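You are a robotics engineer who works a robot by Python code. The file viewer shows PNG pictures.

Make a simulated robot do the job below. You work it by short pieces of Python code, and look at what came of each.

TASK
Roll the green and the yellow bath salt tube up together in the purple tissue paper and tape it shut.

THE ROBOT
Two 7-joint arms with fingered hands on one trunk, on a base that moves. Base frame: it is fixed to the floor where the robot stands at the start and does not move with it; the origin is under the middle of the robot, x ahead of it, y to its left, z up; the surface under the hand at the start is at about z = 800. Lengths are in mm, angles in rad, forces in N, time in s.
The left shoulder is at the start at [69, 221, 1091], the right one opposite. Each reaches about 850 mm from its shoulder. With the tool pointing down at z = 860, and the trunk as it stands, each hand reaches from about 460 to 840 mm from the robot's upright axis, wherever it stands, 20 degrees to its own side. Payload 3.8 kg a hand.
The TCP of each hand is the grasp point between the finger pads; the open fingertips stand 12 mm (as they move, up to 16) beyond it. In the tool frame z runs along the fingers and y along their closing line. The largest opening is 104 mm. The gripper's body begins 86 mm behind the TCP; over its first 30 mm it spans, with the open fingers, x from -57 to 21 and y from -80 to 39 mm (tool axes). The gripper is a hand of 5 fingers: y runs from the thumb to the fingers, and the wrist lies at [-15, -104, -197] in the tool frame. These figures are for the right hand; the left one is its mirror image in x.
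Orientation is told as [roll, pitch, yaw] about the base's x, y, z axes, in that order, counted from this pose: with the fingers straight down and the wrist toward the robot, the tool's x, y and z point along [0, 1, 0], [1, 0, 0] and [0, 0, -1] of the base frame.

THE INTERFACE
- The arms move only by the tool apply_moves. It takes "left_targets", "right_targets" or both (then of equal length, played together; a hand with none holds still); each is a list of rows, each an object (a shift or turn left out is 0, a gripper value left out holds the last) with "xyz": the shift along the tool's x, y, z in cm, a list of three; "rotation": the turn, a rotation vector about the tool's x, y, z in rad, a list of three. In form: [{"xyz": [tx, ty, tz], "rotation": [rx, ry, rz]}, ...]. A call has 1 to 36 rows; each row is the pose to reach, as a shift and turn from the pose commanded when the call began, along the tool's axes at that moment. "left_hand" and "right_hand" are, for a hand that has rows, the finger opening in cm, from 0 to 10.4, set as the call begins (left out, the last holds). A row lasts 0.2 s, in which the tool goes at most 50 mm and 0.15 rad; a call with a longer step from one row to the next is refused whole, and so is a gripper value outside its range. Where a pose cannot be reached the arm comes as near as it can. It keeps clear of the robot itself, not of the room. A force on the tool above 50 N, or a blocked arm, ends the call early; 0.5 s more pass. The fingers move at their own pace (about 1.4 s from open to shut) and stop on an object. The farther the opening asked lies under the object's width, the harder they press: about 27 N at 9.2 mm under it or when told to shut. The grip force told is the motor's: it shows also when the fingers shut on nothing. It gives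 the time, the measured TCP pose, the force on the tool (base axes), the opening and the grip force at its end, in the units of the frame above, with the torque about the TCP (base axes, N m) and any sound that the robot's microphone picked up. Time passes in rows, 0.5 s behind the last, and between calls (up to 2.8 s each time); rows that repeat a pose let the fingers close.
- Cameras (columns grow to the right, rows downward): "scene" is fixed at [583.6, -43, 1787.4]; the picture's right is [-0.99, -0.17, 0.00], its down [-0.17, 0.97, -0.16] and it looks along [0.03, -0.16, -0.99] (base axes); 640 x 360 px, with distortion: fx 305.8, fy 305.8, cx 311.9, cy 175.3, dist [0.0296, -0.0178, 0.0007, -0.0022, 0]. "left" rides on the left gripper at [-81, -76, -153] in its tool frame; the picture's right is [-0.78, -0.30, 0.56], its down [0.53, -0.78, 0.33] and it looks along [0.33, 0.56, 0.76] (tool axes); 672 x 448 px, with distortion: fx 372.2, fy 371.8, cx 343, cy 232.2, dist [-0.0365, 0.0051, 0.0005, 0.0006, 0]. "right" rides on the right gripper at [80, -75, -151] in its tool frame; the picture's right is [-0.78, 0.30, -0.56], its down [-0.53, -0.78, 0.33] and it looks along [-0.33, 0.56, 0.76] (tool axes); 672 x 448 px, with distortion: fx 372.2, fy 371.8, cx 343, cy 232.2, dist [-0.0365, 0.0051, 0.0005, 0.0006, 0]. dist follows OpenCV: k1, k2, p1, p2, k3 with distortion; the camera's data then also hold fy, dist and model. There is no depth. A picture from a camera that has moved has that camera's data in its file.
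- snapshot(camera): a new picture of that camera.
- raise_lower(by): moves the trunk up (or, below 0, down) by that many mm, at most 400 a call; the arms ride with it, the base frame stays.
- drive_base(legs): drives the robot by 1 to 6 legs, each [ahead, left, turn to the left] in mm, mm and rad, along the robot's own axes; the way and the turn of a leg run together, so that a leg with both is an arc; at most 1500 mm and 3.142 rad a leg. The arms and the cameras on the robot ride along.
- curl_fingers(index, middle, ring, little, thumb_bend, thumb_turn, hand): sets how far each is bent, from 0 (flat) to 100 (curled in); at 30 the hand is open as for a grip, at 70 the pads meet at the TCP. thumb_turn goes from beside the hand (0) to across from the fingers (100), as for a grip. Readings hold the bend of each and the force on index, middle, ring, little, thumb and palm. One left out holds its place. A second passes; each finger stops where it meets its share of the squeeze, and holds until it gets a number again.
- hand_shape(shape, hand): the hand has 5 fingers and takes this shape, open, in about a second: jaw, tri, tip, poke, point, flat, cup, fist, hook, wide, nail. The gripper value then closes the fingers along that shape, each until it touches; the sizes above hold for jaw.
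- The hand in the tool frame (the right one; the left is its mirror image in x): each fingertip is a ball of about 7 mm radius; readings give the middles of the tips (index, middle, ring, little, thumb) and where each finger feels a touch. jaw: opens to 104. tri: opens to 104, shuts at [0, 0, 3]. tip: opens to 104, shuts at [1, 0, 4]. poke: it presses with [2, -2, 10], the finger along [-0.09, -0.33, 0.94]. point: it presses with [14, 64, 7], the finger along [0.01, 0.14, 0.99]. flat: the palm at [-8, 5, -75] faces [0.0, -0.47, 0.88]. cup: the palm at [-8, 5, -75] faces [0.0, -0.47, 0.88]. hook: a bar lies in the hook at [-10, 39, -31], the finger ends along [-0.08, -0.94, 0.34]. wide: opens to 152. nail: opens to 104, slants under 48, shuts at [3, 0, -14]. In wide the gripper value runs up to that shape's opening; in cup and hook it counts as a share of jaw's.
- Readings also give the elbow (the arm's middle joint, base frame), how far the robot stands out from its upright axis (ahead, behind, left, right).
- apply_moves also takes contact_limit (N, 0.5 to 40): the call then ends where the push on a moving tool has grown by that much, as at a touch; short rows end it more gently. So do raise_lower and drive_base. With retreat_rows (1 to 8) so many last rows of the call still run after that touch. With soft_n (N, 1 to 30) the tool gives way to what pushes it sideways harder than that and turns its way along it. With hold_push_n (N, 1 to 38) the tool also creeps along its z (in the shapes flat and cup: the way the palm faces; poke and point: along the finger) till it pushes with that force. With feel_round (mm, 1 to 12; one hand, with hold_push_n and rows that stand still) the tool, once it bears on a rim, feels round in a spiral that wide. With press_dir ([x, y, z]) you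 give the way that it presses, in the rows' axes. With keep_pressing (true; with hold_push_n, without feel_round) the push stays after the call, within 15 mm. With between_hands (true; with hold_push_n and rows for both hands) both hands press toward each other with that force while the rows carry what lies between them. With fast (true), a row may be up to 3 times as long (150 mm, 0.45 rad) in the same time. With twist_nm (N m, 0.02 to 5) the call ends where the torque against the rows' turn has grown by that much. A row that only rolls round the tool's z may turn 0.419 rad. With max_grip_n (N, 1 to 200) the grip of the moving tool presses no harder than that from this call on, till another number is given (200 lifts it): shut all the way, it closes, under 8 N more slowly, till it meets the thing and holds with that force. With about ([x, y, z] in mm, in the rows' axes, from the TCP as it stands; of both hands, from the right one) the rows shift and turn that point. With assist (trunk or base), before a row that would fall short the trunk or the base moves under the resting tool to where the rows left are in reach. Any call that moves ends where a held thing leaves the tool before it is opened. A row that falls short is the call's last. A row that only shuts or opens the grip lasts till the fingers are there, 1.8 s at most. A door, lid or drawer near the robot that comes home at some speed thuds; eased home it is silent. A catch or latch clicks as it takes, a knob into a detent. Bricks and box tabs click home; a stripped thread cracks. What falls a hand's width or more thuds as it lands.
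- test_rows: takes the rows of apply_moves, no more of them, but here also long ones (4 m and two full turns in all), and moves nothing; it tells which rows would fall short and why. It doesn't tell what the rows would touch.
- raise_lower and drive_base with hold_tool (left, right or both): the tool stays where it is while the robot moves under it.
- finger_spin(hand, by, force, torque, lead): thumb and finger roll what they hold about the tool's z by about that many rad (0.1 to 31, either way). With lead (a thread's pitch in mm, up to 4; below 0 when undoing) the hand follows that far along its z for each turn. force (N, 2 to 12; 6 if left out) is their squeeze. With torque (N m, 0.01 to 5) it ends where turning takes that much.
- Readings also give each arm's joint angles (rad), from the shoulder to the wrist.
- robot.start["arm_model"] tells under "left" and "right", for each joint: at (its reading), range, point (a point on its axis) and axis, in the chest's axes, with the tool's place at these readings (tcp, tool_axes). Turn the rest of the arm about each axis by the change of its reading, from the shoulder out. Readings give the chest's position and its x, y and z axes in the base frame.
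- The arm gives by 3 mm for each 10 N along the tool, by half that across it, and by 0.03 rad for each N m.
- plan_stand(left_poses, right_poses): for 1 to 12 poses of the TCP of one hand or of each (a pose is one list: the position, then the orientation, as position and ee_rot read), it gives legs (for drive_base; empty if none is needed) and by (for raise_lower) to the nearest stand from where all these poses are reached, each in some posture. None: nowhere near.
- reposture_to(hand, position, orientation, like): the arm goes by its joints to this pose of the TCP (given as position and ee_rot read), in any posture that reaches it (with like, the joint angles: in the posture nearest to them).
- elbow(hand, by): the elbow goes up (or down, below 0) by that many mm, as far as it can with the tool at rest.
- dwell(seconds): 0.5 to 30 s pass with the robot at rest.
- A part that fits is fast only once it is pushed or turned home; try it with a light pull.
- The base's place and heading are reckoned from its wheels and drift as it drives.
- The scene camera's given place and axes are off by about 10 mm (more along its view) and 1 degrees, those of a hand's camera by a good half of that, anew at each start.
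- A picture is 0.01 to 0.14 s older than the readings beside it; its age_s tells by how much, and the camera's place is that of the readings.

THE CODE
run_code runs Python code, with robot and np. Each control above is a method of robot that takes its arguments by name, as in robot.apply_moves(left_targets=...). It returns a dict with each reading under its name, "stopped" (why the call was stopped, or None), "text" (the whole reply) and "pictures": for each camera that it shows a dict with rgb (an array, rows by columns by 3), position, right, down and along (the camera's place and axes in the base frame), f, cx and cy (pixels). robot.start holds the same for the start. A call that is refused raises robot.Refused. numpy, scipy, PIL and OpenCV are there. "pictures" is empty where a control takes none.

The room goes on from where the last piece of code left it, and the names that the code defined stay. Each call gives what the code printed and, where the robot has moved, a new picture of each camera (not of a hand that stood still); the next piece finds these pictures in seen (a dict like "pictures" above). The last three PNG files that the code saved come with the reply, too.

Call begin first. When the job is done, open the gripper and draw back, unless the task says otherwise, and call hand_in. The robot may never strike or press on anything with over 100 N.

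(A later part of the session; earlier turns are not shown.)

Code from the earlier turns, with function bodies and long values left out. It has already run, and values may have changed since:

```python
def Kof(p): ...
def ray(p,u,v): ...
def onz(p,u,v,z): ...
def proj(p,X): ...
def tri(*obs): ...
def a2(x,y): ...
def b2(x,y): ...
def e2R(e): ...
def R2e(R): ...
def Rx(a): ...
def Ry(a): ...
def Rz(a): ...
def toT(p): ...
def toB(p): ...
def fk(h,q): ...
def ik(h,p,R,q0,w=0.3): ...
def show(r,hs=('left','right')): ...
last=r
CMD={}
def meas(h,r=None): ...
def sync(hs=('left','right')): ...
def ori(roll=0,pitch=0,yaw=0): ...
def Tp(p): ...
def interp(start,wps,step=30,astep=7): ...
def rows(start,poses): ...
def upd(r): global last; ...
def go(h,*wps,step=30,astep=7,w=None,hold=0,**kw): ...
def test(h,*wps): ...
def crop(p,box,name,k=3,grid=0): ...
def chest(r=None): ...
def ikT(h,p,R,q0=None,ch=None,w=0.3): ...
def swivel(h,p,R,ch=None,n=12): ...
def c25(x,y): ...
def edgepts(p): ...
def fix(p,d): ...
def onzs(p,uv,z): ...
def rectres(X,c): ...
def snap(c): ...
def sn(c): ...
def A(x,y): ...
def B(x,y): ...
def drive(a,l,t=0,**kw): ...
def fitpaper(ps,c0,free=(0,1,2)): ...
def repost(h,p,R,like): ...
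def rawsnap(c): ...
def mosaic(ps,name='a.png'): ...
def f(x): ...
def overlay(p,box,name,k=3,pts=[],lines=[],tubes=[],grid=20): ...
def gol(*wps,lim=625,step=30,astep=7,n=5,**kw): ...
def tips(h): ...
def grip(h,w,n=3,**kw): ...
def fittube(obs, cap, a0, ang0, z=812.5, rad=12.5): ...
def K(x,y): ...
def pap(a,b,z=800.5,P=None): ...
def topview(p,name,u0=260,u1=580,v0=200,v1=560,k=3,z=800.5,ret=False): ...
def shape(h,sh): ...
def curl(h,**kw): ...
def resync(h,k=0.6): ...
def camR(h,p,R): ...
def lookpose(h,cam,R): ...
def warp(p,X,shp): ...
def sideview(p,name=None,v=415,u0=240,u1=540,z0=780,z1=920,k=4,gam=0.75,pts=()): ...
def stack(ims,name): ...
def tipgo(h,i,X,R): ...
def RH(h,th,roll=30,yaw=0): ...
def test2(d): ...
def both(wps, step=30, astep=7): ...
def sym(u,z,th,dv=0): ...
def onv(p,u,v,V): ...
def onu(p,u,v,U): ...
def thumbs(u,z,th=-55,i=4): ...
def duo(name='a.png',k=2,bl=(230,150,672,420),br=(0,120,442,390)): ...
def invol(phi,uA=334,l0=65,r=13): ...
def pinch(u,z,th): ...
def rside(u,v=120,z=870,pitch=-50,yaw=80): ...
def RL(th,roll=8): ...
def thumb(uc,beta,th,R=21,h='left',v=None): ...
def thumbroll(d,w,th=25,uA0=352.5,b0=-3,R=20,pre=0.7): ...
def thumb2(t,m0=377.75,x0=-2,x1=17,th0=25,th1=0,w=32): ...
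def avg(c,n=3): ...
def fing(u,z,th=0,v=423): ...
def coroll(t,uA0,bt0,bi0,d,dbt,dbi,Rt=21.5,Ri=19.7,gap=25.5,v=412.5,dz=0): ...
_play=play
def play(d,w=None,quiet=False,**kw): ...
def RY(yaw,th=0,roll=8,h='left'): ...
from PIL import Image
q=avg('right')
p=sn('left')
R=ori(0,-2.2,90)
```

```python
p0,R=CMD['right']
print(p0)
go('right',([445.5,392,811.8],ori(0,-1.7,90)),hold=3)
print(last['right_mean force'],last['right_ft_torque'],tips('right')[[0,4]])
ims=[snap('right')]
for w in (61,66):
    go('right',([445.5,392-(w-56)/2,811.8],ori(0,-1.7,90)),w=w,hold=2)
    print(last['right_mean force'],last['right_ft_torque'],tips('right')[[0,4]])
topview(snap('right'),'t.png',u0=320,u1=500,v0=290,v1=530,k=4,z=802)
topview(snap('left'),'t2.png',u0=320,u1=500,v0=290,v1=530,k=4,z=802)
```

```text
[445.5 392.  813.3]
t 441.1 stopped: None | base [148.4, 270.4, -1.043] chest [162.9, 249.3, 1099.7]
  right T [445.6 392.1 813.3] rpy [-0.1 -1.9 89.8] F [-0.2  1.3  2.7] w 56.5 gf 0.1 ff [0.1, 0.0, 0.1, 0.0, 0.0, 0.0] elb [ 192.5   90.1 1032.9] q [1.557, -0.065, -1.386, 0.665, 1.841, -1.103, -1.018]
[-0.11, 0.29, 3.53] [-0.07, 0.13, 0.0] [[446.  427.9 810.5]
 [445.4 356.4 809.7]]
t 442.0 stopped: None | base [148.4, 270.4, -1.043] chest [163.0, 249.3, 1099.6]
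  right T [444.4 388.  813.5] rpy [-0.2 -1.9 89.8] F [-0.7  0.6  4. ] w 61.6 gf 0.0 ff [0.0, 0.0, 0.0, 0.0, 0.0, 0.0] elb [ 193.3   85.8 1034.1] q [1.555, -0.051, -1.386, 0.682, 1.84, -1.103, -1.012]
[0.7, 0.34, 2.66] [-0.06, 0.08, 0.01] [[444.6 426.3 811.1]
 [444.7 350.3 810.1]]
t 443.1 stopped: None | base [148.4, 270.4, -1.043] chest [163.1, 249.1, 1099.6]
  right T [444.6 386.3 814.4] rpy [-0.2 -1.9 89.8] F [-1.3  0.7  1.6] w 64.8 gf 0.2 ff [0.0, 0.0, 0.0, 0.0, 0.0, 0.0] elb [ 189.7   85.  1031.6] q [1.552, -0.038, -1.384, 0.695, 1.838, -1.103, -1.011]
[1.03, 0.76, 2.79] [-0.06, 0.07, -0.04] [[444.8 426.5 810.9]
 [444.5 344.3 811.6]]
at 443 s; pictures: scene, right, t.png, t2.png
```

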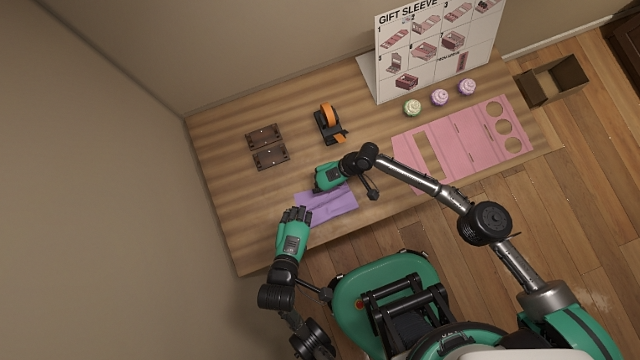

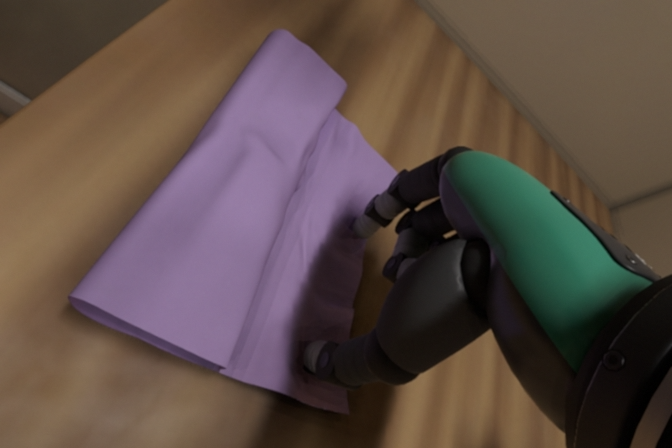

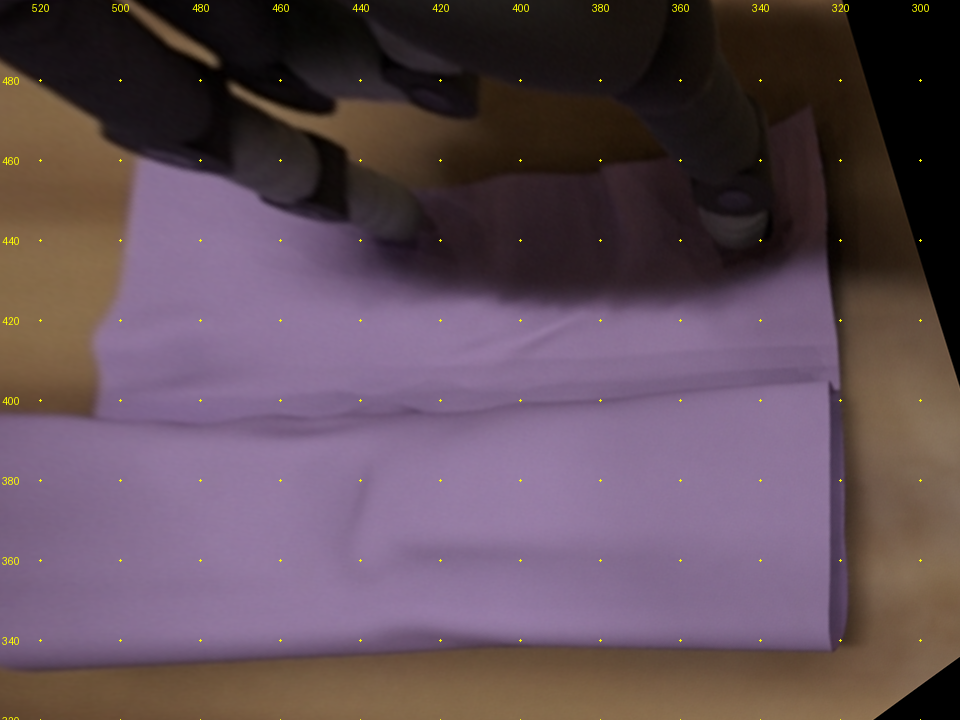

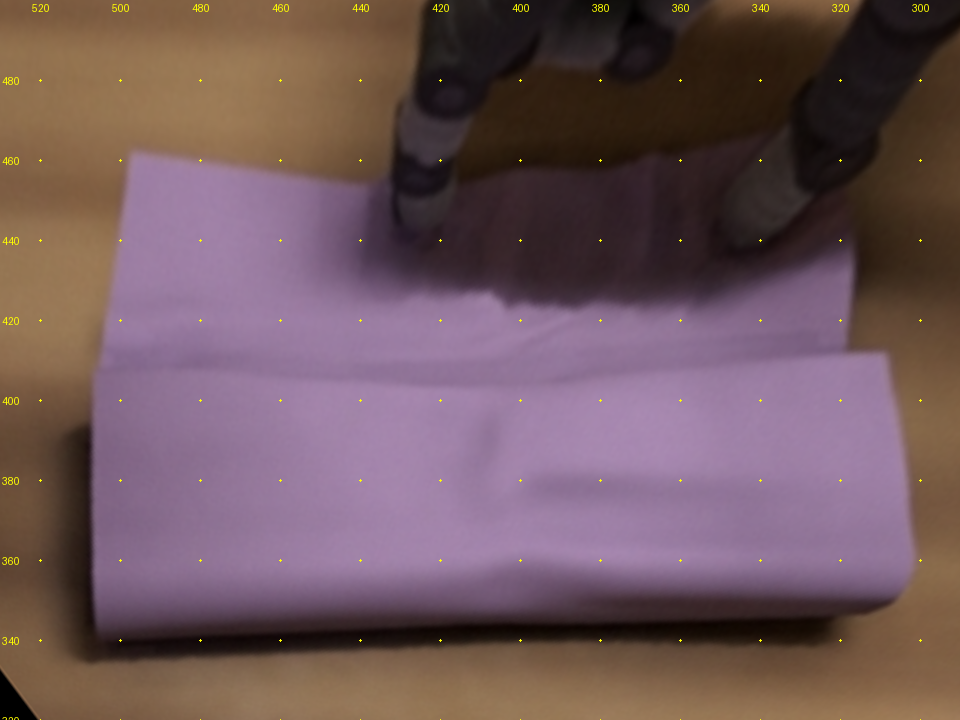

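```python
go('right',([445,387,822],ori(0,-1.7,90)),step=3)
go('right',([445,380,885],ori(0,-5,85)))
topview(snap('right'),'t.png',u0=320,u1=500,v0=290,v1=530,k=4,z=802)
topview(snap('left'),'t2.png',u0=320,u1=500,v0=290,v1=530,k=4,z=802)
```

```text
t 444.2 stopped: None | base [148.4, 270.4, -1.043] chest [163.1, 248.9, 1099.6]
  right T [444.3 385.5 822. ] rpy [-0.2 -2.1 89.8] F [-0.   0.7  0.2] w 64.8 gf 0.1 ff [0.0, 0.1, 0.1, 0.0, 0.0, 0.0] elb [ 194.1   77.5 1037.2] q [1.564, -0.03, -1.377, 0.714, 1.836, -1.112, -0.995]
t 445.2 stopped: None | base [148.4, 270.4, -1.043] chest [162.9, 248.9, 1099.4]
  right T [443.4 378.1 885.8] rpy [ 0.2 -5.4 85. ] F [-0.4 -0.   0.2] w 64.8 gf 0.1 ff [0.1, 0.0, 0.1, 0.0, 0.0, 0.0] elb [ 198.6   42.  1060.2] q [1.644, 0.105, -1.377, 0.935, 1.864, -1.079, -0.799]
at 445 s; pictures: scene, right, t.png, t2.png
```

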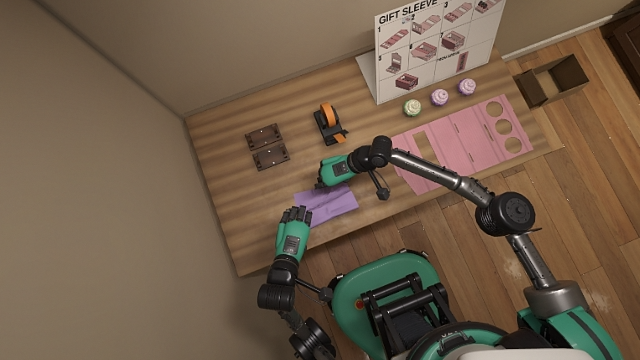

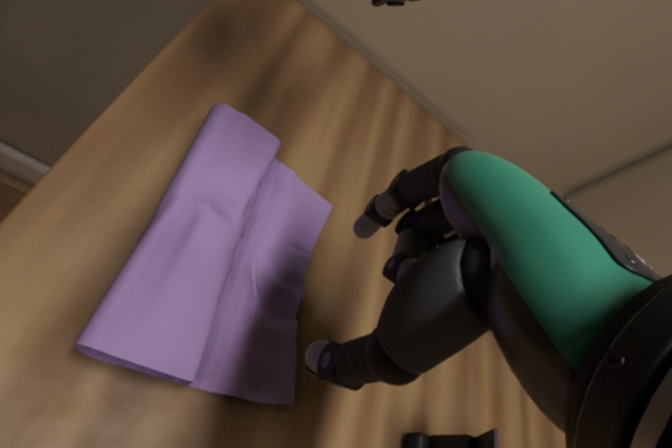

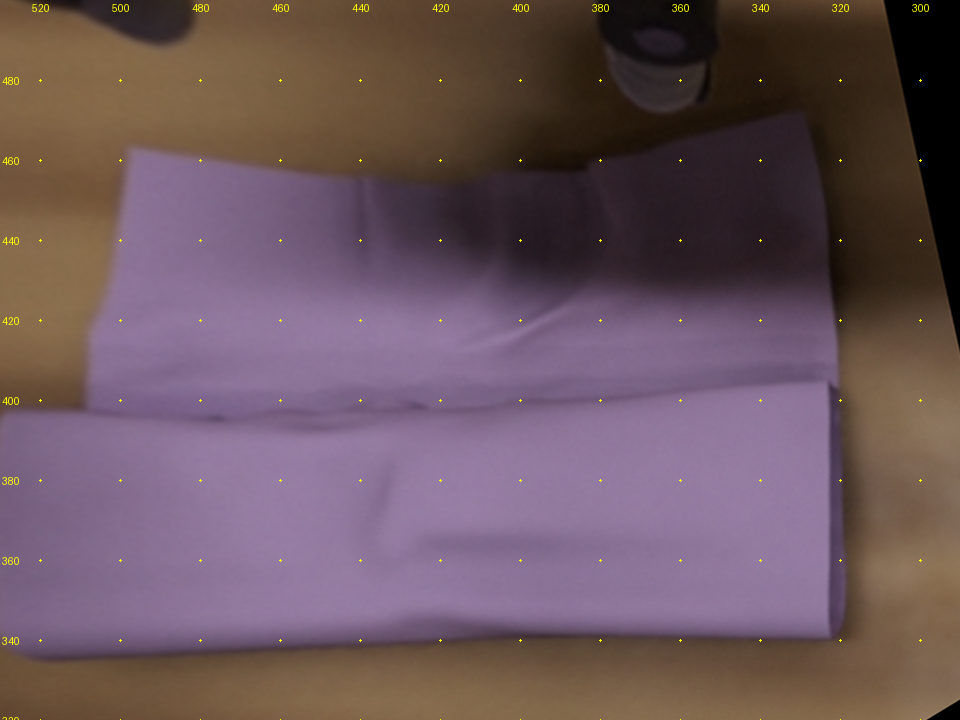

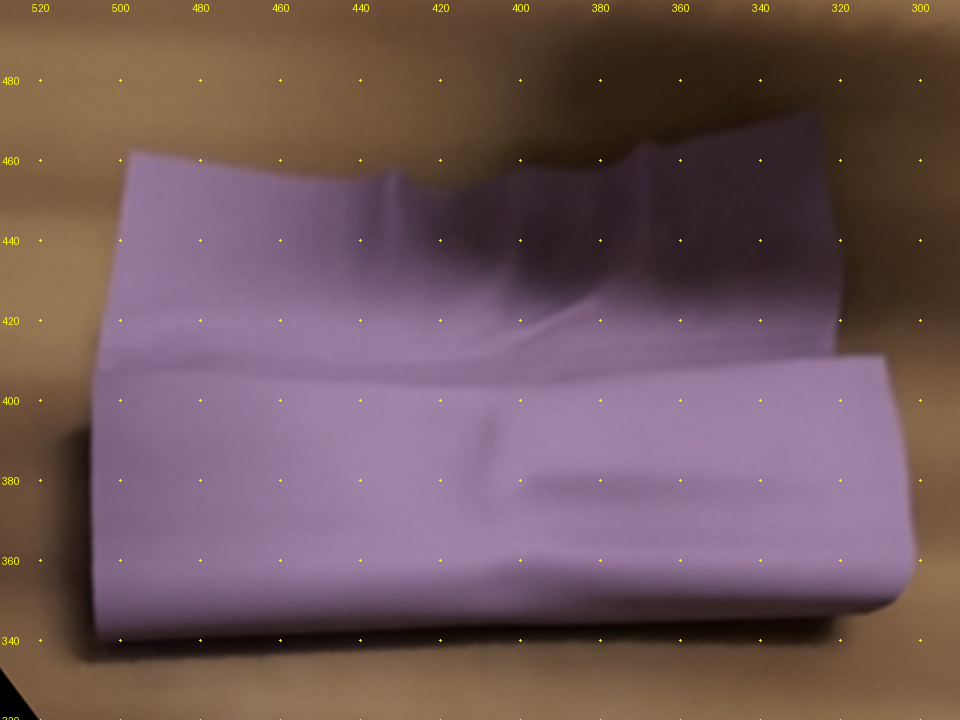

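```python
go('right',([450,280,900],ori(0,-35,75)))
shape('right','fist')
go('right',([455,265,842],ori(0,-50,80)))
shape('left','flat')
print(last['left_fingertips'])
for u in (300,330,360):
    print(u, test('left',([u,420,870],ori(0,-28,0)))['text'][:400])
```

```text
t 446.7 stopped: None | base [148.4, 270.4, -1.043] chest [163.6, 248.0, 1100.3]
  right T [449.1 278.8 900.7] rpy [  0.1 -35.3  74.8] F [ 0.4  0.1 -0.1] w 64.8 gf 0.0 ff [0.0, 0.0, 0.1, 0.0, 0.0, 0.0] elb [136.6 -95.  976.5] q [1.26, 0.585, -1.059, 1.386, 2.098, -0.77, -1.052]
right fist [99.0, 96.0, 97.0, 97.0, 90.0, 67.0] [[4.7, -4.9, -56.3], [-9.9, -8.2, -52.2], [-24.9, -11.2, -58.6], [-37.1, -10.5, -62.2], [19.9, 21.8, -19.9]]
t 449.5 stopped: None | base [148.4, 270.4, -1.043] chest [163.1, 248.5, 1099.2]
  right T [453.8 263.7 842.6] rpy [ -0.1 -50.2  80. ] F [-0.3  0.2  0. ] w 0.1 gf 0.1 ff [0.0, 0.0, 0.0, 0.1, 0.0, 0.0] elb [121.  -60.6 921.1] q [1.031, 0.438, -0.838, 1.089, 2.372, -0.997, -1.587]
left flat [1.0, 1.0, 5.0, 7.0, 33.0, 12.0] [[-11.3, 95.4, -23.0], [10.6, 104.5, -16.8], [31.4, 92.4, -17.9], [55.0, 72.3, -31.7], [-46.6, 54.3, -46.7]]
[[-11.3, 95.4, -23.0], [10.6, 104.5, -16.8], [31.4, 92.4, -17.9], [55.0, 72.3, -31.7], [-46.6, 54.3, -46.7]]
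left hand would fall short: row 2, 3 (row 2: joint 4 at its end (1 is at the shoulder); short by 12.0 mm and 0.052 rad; the last pose is in reach with the trunk moved by 50.0 mm; with assist the robot looks for a place from which the rows are in reach)
left fingertips at the last pose, as now bent (base frame): [[544.0, -110.0, 935.0], [569.0, -108.0, 934.0], [581.0, -87.0, 929.0], [587.0, -55.0, 932.0], [490.0, -87.0, 936.0]]
300 left hand would fall short: row 2, 3 (row 2: joint 4 at its end (1 is at the shoulder); short by 12.0 mm and 0.052 rad; the last pose is in reach with the trunk moved by 50.0 mm; with assist the robot looks for a place from which the rows are in reach)
left fingertips at the last pose, as now bent (base frame): [[544.0, -110.0, 935.0], [569.0, -108.0, 934.0], [581.0, -87.0, 929.0], [587.0, -55.0, 
every row is in reach
left fingertips at the last pose, as now bent (base frame): [[559.0, -135.0, 935.0], [584.0, -134.0, 934.0], [596.0, -113.0, 929.0], [602.0, -81.0, 932.0], [506.0, -112.0, 937.0]]
330 every row is in reach
left fingertips at the last pose, as now bent (base frame): [[559.0, -135.0, 935.0], [584.0, -134.0, 934.0], [596.0, -113.0, 929.0], [602.0, -81.0, 932.0], [506.0, -112.0, 937.0]]
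every row is in reach
left fingertips at the last pose, as now bent (base frame): [[575.0, -161.0, 935.0], [600.0, -159.0, 934.0], [612.0, -138.0, 929.0], [618.0, -106.0, 932.0], [521.0, -138.0, 937.0]]
360 every row is in reach
left fingertips at the last pose, as now bent (base frame): [[575.0, -161.0, 935.0], [600.0, -159.0, 934.0], [612.0, -138.0, 929.0], [618.0, -106.0, 932.0], [521.0, -138.0, 937.0]]
at 450 s; pictures: scene, right, left
```

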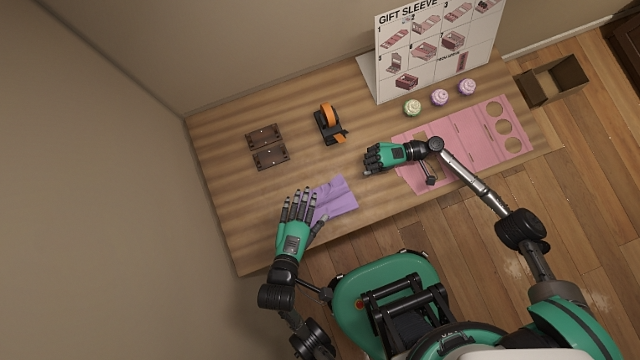

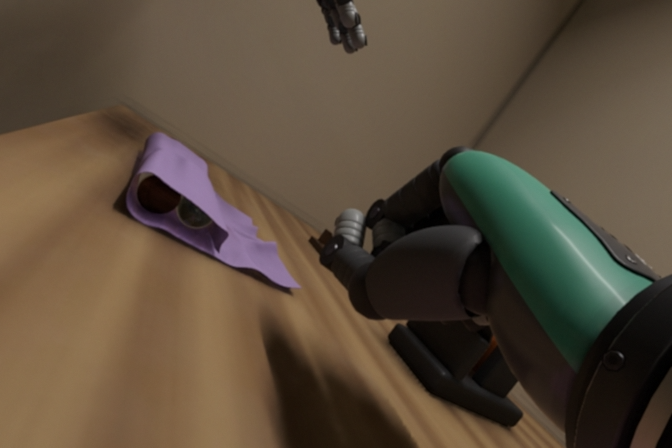

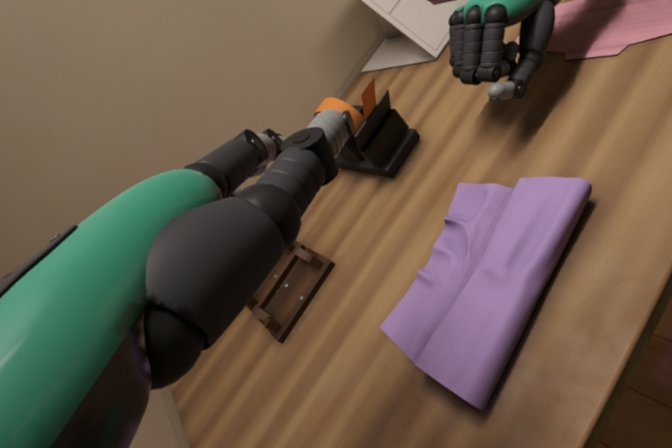

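```python
def wristT(p,R,h='left'):
    return np.array(p)+R@np.array([15 if h=='left' else -15,-104,-197.])
def fgo(*wps,step=20,astep=6,hold=0,quiet=False,**kw):
    L=interp(CMD['left'],list(wps),step,astep)
    L=L+[L[-1]]*hold
    for p,R in L:
        assert wristT(p,R)[1]<630
        assert (np.array(p)+R@np.array([10.6,104.5,-16.8]))[2]>822, p
    return _play({'left':L},quiet=quiet,**kw)
r=robot.curl_fingers(index=0,middle=0,ring=0,little=0,hand='left'); upd(r)
print(last['left_bend'],last['left_fingertips'])
RF=ori(0,-28,2.5)
print(test('left',([330,400,870],RF),([316,400,800],RF),([316,400,771],RF),([440,405,771],RF))['text'][:300])
```

```text
[2.0, 0.0, 0.0, 0.0, 32.0, 1.0] [[-10.7, 92.0, -20.0], [10.7, 106.1, -20.4], [33.0, 97.2, -24.8], [54.8, 77.7, -38.5], [-39.9, 55.7, -46.1]]
every row is in reach
left fingertips at the last pose, as now bent (base frame): [[606.0, -235.0, 832.0], [631.0, -233.0, 839.0], [644.0, -213.0, 838.0], [649.0, -181.0, 841.0], [557.0, -215.0, 838.0]]
every row is in reach
left fingertips at the last pose, as now bent (base frame): [[606.0, -235.0, 832.0], [631.0, -233.0, 839.0], [644.0, -213.0, 838.0], [649.0, -181.0, 841.0], [557.0, -215.0, 838.0]]
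at 452 s; pictures: scene, left
```

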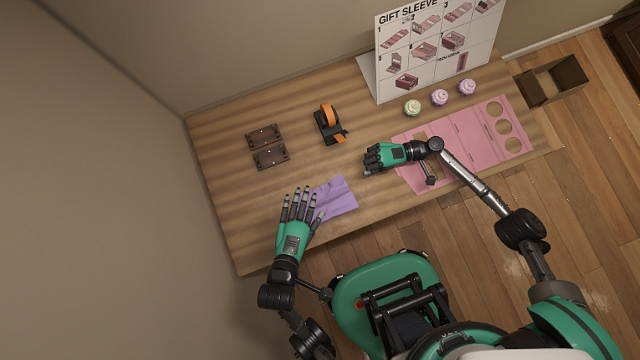

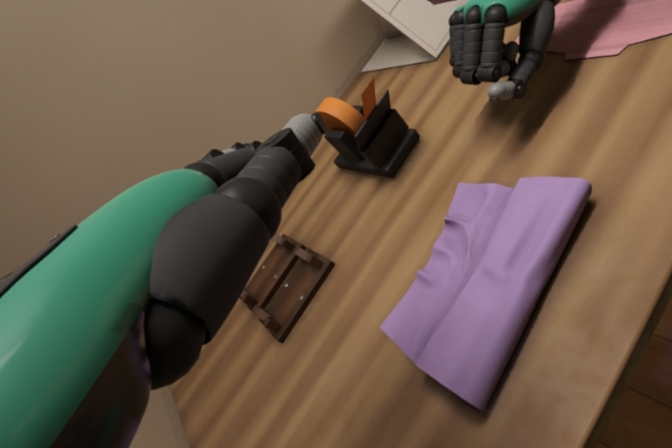

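```python
shape('left','flat')
gol(([345,410,900],ori(0,-25,-5)))
fgo(([325,400,850],RF),([316,400,795],RF))
print(tips('left'))
q=snap('right'); sideview(q,'s.png',v=400,u0=220,u1=480,z0=785,z1=920,k=4,pts=tips('left'))
```

```text
left flat [1.0, 0.0, 0.0, 0.0, 71.0, 0.0] [[-11.0, 93.0, -21.3], [10.7, 106.1, -20.4], [33.0, 97.2, -24.8], [55.1, 76.7, -37.6], [-39.8, 55.4, -46.8]]
t 454.0 stopped: None | base [148.4, 270.4, -1.043] chest [163.3, 248.4, 1099.1]
  left T [346.  411.4 899.8] rpy [  0.2 -25.4  -4.8] F [-0.3 -0.3  0.5] w 0.0 gf 0.1 ff [0.1, 0.1, 0.0, 0.0, 0.0, 0.1] elb [-44.5 544.6 806.8] q [0.253, 0.222, -0.229, 2.452, -0.031, -1.382, 0.274]
t 455.6 stopped: None | base [148.4, 270.4, -1.043] chest [163.1, 248.7, 1099.7]
  left T [316.9 401.  793.6] rpy [  0.2 -28.1   2.5] F [-0.2  0.   0.1] w 0.0 gf 0.0 ff [0.1, 0.0, 0.1, 0.0, 0.0, 0.0] elb [-146.6  548.4  812.4] q [-0.099, 0.239, -0.367, 2.368, -0.464, -0.998, 0.574]
[[389.3 393.  856.2]
 [400.8 415.9 862.1]
 [389.6 435.9 860.3]
 [364.2 458.  863.1]
 [345.5 362.2 860.9]]
at 456 s; pictures: scene, left, s.png
```

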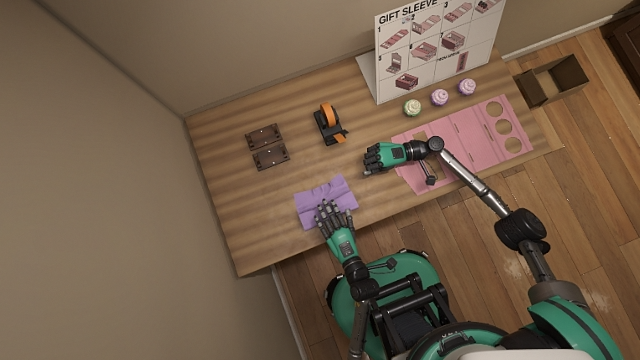

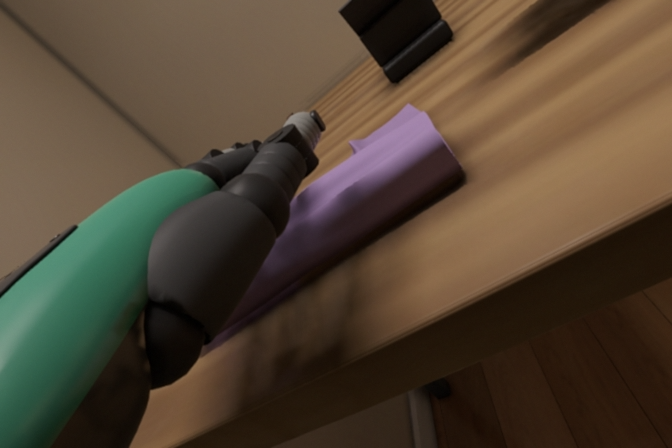

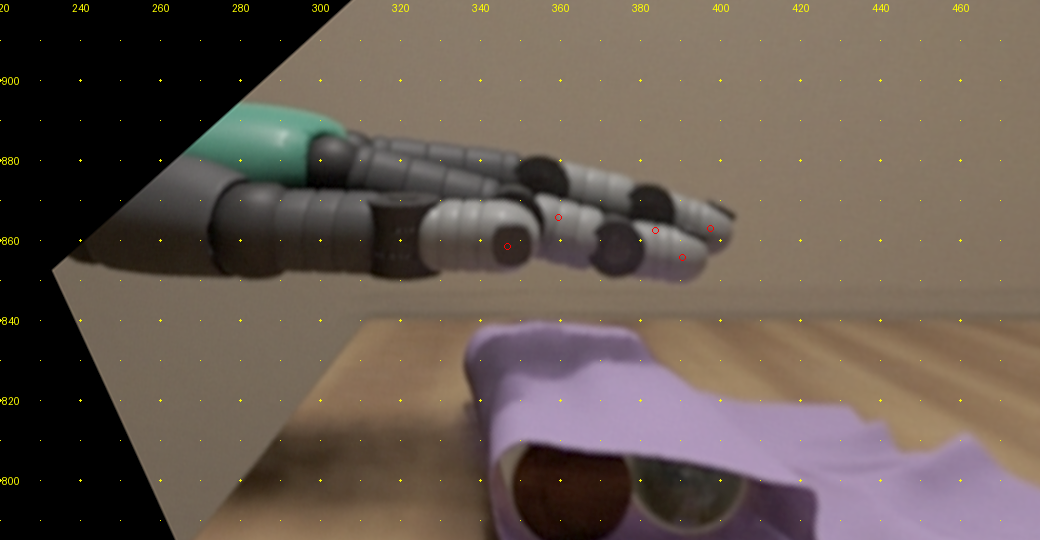

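```python
RF=RY(2.5,-24,5)
tt=np.array(last['left_fingertips'])
print(np.round(tt@RF.T,1))
def fpose(u,v,z,R=None):
    R=RF if R is None else R
    m=(tt[0]+tt[2])/2
    return (np.array([u,v,z])-R@m,R)
fgo(fpose(389,417,845))
fgo(fpose(389,417,830),step=2,contact_limit=2.5)
print(tips('left'),last['left_touch'] if 'left_touch' in last else '')
q=snap('right'); sideview(q,'s.png',v=335,u0=320,u1=480,z0=785,z1=880,k=6)
```

```text
[[ 76.3  -5.8  58.1]
 [ 89.   16.9  61.2]
 [ 78.5  37.2  58.4]
 [ 54.2  60.6  61. ]
 [ 31.8 -34.2  68.3]]
t 456.4 stopped: None | base [148.4, 270.4, -1.043] chest [163.3, 248.5, 1098.9]
  left T [312.3 401.9 786.8] rpy [ -5.1 -24.3   2.7] F [ 0.5  1.1 -0.3] w 0.0 gf 0.0 ff [0.1, 0.0, 0.0, 0.0, 0.1, 0.0] elb [-142.1  562.3  815.2] q [-0.093, 0.291, -0.309, 2.381, -0.269, -1.012, 0.569]
t 458.5 stopped: None | base [148.4, 270.4, -1.043] chest [163.1, 248.5, 1099.0]
  left T [313.9 401.8 771.3] rpy [ -5.  -24.5   2.6] F [ 1.2 -0.1  1.9] w 0.0 gf 0.1 ff [0.1, 0.0, 0.0, 0.0, 0.1, 0.0] elb [-149.   562.3  814.7] q [-0.115, 0.288, -0.311, 2.346, -0.293, -0.958, 0.586]
[[391.3 395.6 831.6]
 [402.3 418.9 833.3]
 [391.8 439.1 830.5]
 [367.5 462.5 832.8]
 [345.1 367.7 839.9]] [None, None, None, None, [1.2, -24.9, 8.4]]
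at 459 s; pictures: scene, left, s.png
```

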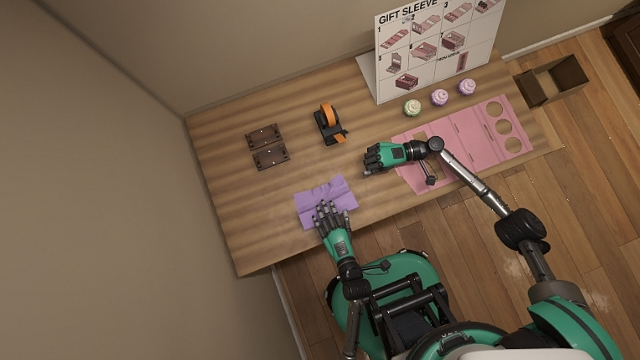

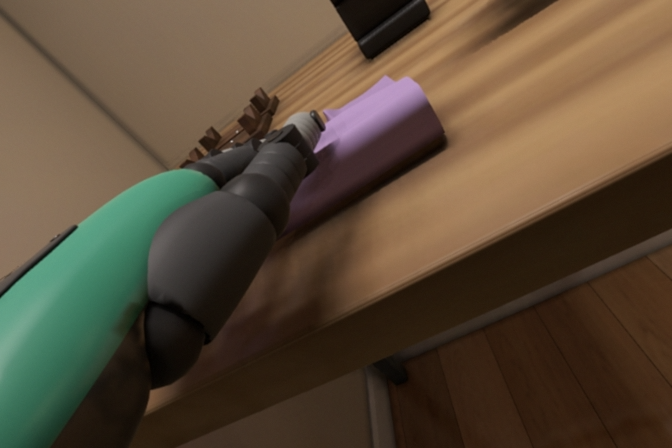

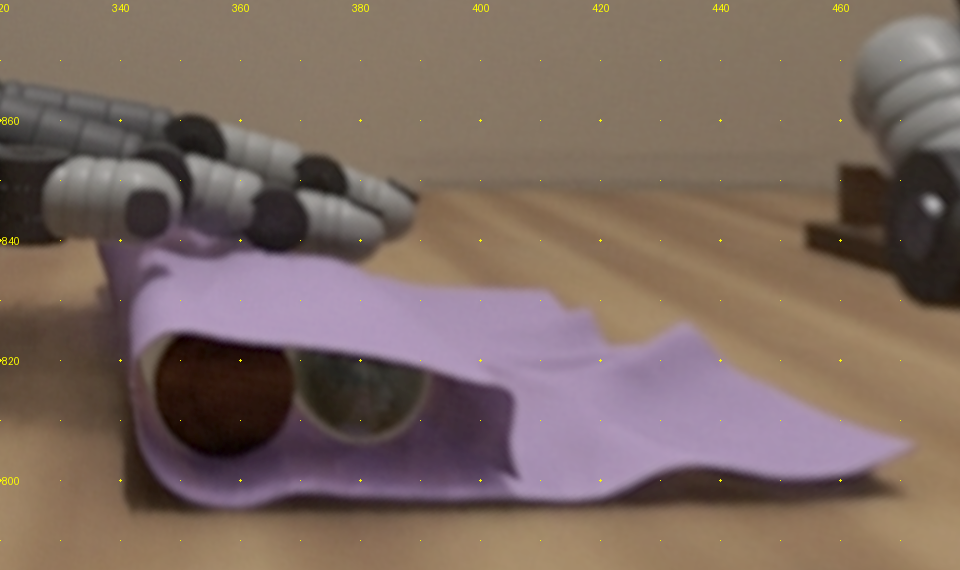

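```python
dn=lambda R:(R.T@np.array([0,0,-1.])).tolist()
def stroke(d,slope=0.16,push=3,yaw=2.5,step=3):
    p,R=CMD['left']
    q=p+np.array([d*np.cos(np.radians(yaw)),d*np.sin(np.radians(yaw)),-slope*d])
    kw=dict(hold_push_n=push,press_dir=dn(R)) if push else {}
    return fgo((q,R),step=step,**kw)
outs=[]
for i in range(2):
    stroke(12)
    print(tips('left')[[0,2,3,4]])
    q=snap('right'); sideview(q,'s%d.png'%i,v=335,u0=320,u1=480,z0=785,z1=880,k=6)
```

```text
t 460.0 stopped: None | base [148.4, 270.4, -1.043] chest [163.0, 248.8, 1099.0]
  left T [325.7 402.9 768.5] rpy [ -4.7 -24.9   2.6] F [-0.3  0.8  4.4] w 96.0 gf 0.1 ff [0.1, 0.1, 0.0, 0.1, 0.0, 0.1] elb [-137.4  561.4  810.7] q [-0.079, 0.281, -0.309, 2.304, -0.286, -0.949, 0.581]
[[402.5 397.3 832.4]
 [404.5 440.1 829.3]
 [378.5 462.9 831.6]
 [356.6 368.4 837.1]]
t 461.5 stopped: None | base [148.4, 270.4, -1.043] chest [163.1, 248.5, 1098.9]
  left T [336.  403.5 764.8] rpy [ -4.9 -24.5   2.6] F [-0.6 -0.4  1.6] w 96.0 gf 0.2 ff [0.1, 0.1, 0.0, 0.0, 0.0, 0.0] elb [-126.5  560.1  808.7] q [-0.038, 0.276, -0.307, 2.265, -0.264, -0.949, 0.574]
[[413.1 398.1 828.3]
 [415.4 441.3 825.7]
 [390.2 465.1 833.7]
 [367.2 369.2 833.3]]
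at 462 s; pictures: scene, left, s0.png, s1.png
```

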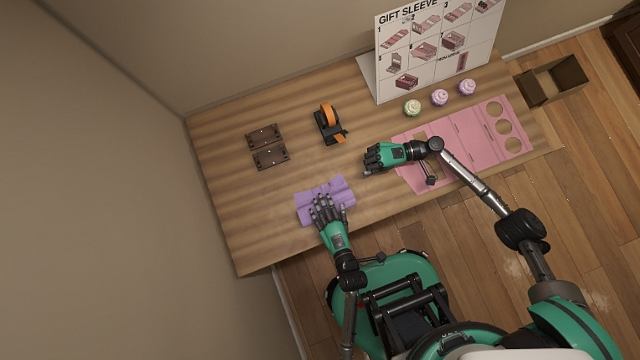

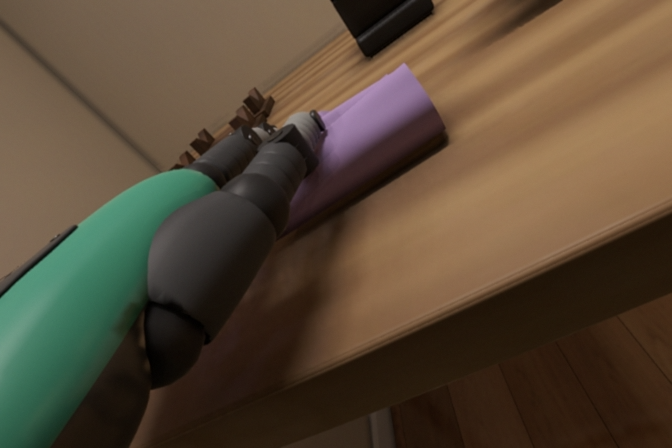

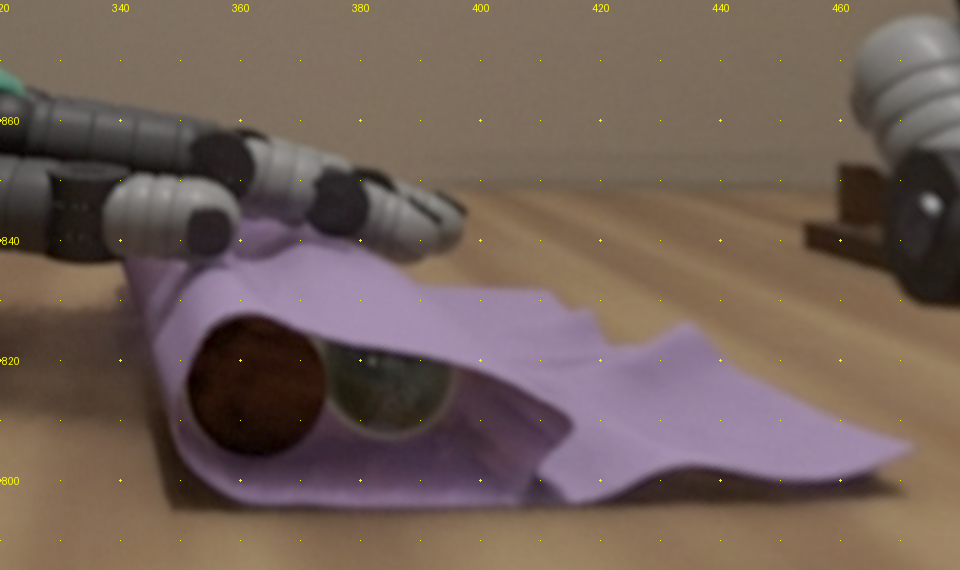

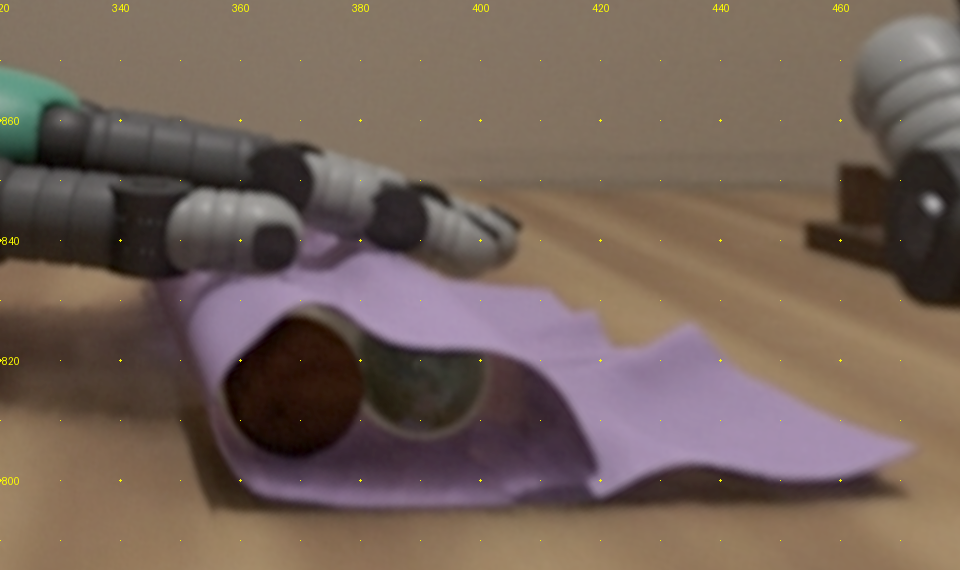

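```python
print(last['left_fingertips'],last['left_bend'])
p,R=CMD['left']
fgo((p+[0,0,12],R),step=3)
fgo((p+[0,0,60],R))
gol(([400,470,930],ori(0,-5,-35)))
q=snap('right'); sideview(q,'s0.png',v=335,u0=320,u1=480,z0=785,z1=880,k=6)
p=snap('left'); topview(p,'t2.png',u0=320,u1=500,v0=290,v1=530,k=4,z=812); print(p['position'])
topview(avg('scene'),'t.png',u0=320,u1=500,v0=290,v1=530,k=4,z=812)
```

```text
[[-11.1, 96.2, -25.0], [11.3, 106.8, -20.5], [32.2, 99.0, -24.6], [55.5, 80.4, -44.0], [-39.8, 55.4, -46.8]] [0.0, 0.0, 0.0, 0.0, 71.0, 0.0]
t 465.8 stopped: None | base [148.4, 270.4, -1.043] chest [163.2, 248.4, 1098.9]
  left T [337.  402.1 777.3] rpy [ -4.9 -24.4   2.6] F [0.2 0.3 0. ] w 96.0 gf 0.1 ff [0.0, 0.1, 0.1, 0.0, 0.0, 0.1] elb [-123.6  558.8  807.6] q [-0.021, 0.276, -0.305, 2.29, -0.246, -0.991, 0.559]
t 466.9 stopped: None | base [148.4, 270.4, -1.043] chest [163.2, 248.3, 1098.9]
  left T [337.1 402.  825. ] rpy [ -5.  -24.3   2.6] F [ 0.6 -0.2  0.6] w 96.0 gf 0.1 ff [0.1, 0.1, 0.1, 0.1, 0.0, 0.0] elb [-99.2 555.  804.5] q [0.058, 0.267, -0.297, 2.384, -0.188, -1.154, 0.506]
elbow tucked [ 59.9 557.3 848.4]
t 470.1 stopped: None | base [148.4, 270.4, -1.043] chest [162.9, 248.7, 1099.3]
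  left T [401.6 470.3 929.1] rpy [ -0.2  -4.8 -35.2] F [ 0.6 -0.  -0.1] w 96.0 gf 0.1 ff [0.0, 0.1, 0.0, 0.0, 0.0, 0.0] elb [ 91.7 564.  873.5] q [0.785, 0.272, 0.037, 1.92, 0.686, -1.819, -0.304]
[ 289.   448.9 1068.7]
at 470 s; pictures: scene, left, s0.png, t2.png, t.png
```

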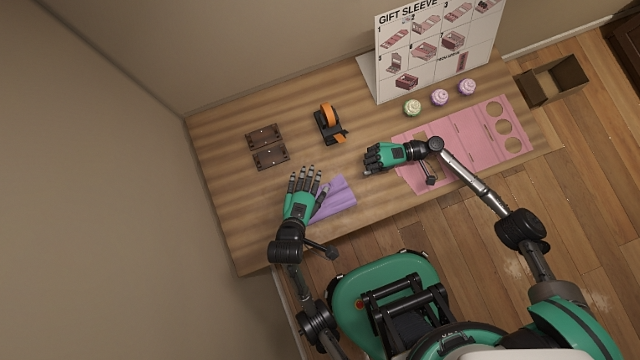

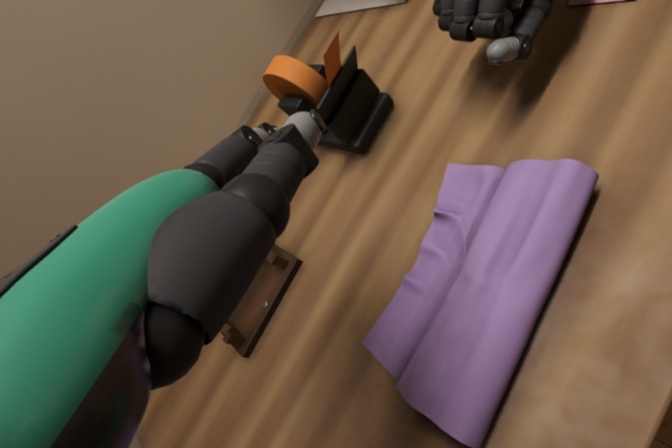

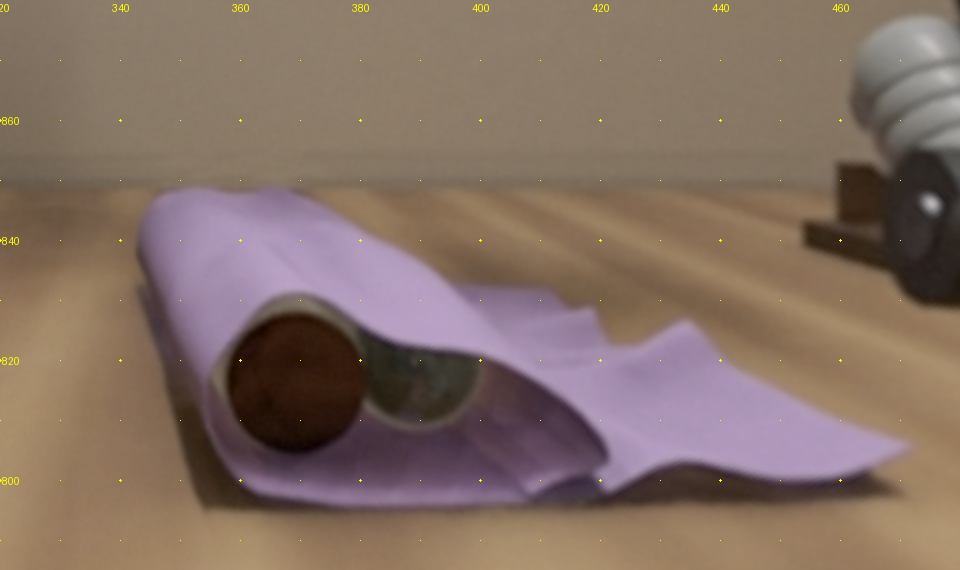

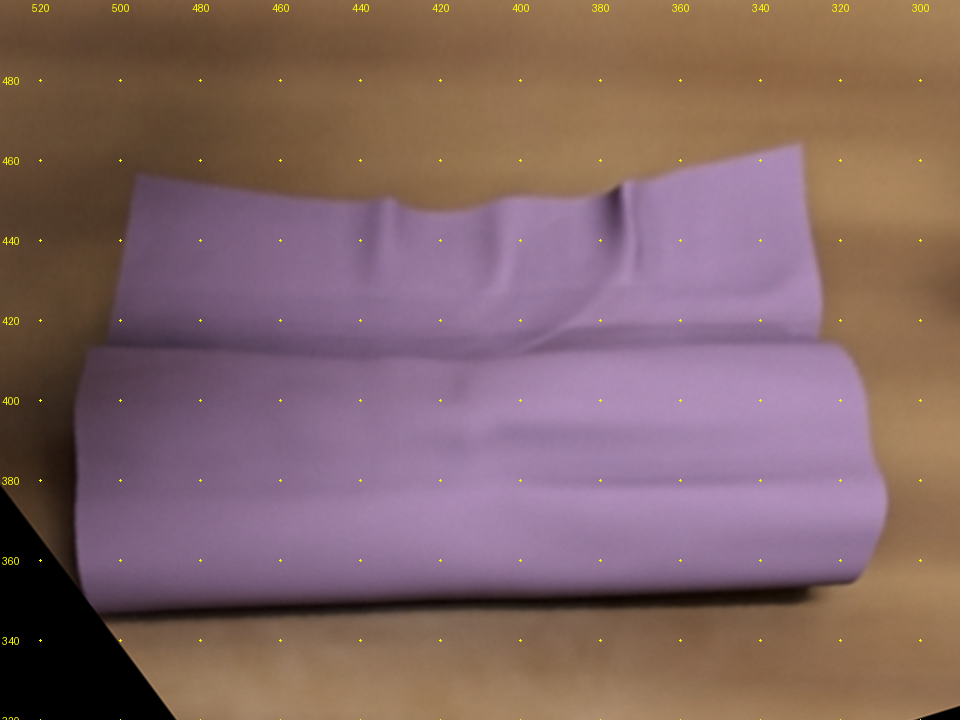

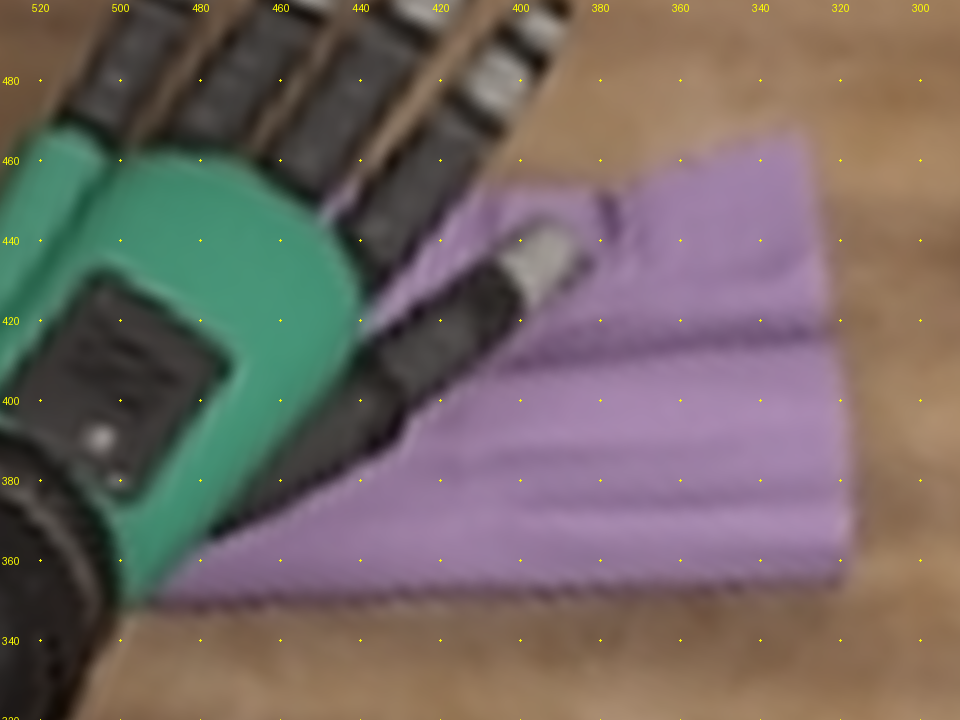

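```python
RF=RY(2,-23,5)
tt=np.array(last['left_fingertips'])
gol(([360,420,890],ori(0,-20,-10)))
fgo(fpose(396,415,860),fpose(397,415,842))
fgo(fpose(397,415,831),step=2,contact_limit=2.5)
print(tips('left')[[0,2,3,4]])
def side(n,u0=340,v=335):
    return sideview(snap('right'),n,v=v,u0=u0,u1=u0+160,z0=785,z1=870,k=5)
for i in range(3):
    stroke(14,slope=0.16 if i<2 else 0.05,yaw=2)
    print(tips('left')[[0,2,3,4]])
    side('s%d.png'%i)
```

```text
t 471.6 stopped: None | base [148.4, 270.4, -1.043] chest [163.6, 248.7, 1098.3]
  left T [361.2 420.9 889.9] rpy [ -0.1 -19.7 -10.1] F [ 0.1 -0.3 -0.1] w 96.0 gf 0.1 ff [0.0, 0.0, 0.0, 0.0, 0.0, 0.1] elb [-17.8 548.3 811.4] q [0.342, 0.22, -0.143, 2.356, 0.169, -1.452, 0.152]
t 473.5 stopped: None | base [148.4, 270.4, -1.043] chest [163.3, 248.7, 1098.5]
  left T [318.6 396.9 781.6] rpy [ -5.3 -22.8   2. ] F [-0.1  0.6 -0.3] w 96.0 gf 0.0 ff [0.0, 0.0, 0.0, 0.1, 0.0, 0.1] elb [-141.4  542.4  806.9] q [-0.079, 0.204, -0.284, 2.353, -0.236, -1.025, 0.468]
t 475.2 stopped: None | base [148.4, 270.4, -1.043] chest [163.2, 248.7, 1098.5]
  left T [318.7 399.5 772.8] rpy [ -5.  -23.1   2. ] F [ 0.1 -0.8  1.9] w 96.0 gf 0.1 ff [0.0, 0.0, 0.1, 0.0, 0.0, 0.1] elb [-145.8  543.7  806.8] q [-0.098, 0.208, -0.284, 2.332, -0.246, -0.984, 0.476]
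[[397.3 393.5 834.3]
 [398.3 436.5 831.9]
 [374.4 459.7 831.9]
 [351.2 365.1 840.6]]
t 476.7 stopped: None | base [148.4, 270.4, -1.043] chest [163.1, 248.9, 1098.5]
  left T [331.7 398.7 770.9] rpy [ -5.  -23.3   2.1] F [-0.2 -0.8  3.4] w 96.0 gf 0.1 ff [0.0, 0.1, 0.1, 0.1, 0.1, 0.0] elb [-132.3  538.8  805.5] q [-0.052, 0.199, -0.281, 2.288, -0.236, -0.981, 0.471]
[[410.2 392.7 832.7]
 [411.5 436.  828.3]
 [387.  459.2 830.4]
 [364.1 364.3 838.8]]
t 478.6 stopped: None | base [148.4, 270.4, -1.043] chest [163.2, 248.8, 1100.4]
  left T [346.5 399.4 772.3] rpy [ -4.7 -23.4   1.9] F [-0.2 -0.1  4.8] w 96.0 gf 0.1 ff [0.0, 0.0, 0.1, 0.0, 0.0, 0.1] elb [-118.4  537.1  804.1] q [-0.002, 0.194, -0.278, 2.248, -0.222, -0.986, 0.461]
[[424.7 392.9 834.3]
 [426.2 436.2 830.1]
 [401.7 459.5 832.3]
 [378.6 364.6 840.1]]
t 480.6 stopped: None | base [148.4, 270.4, -1.043] chest [163.7, 248.4, 1100.4]
  left T [361.8 398.  772.1] rpy [ -5.2 -22.7   2. ] F [ 0.2 -0.2 -0.4] w 96.0 gf 0.0 ff [0.1, 0.1, 0.0, 0.0, 0.0, 0.1] elb [-103.3  537.8  802.6] q [0.052, 0.188, -0.271, 2.206, -0.187, -1.005, 0.452]
[[440.8 392.1 833.1]
 [442.2 435.3 828.6]
 [418.8 458.4 834.3]
 [394.8 363.8 839.8]]
at 481 s; pictures: scene, left, s0.png, s1.png, s2.png
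```

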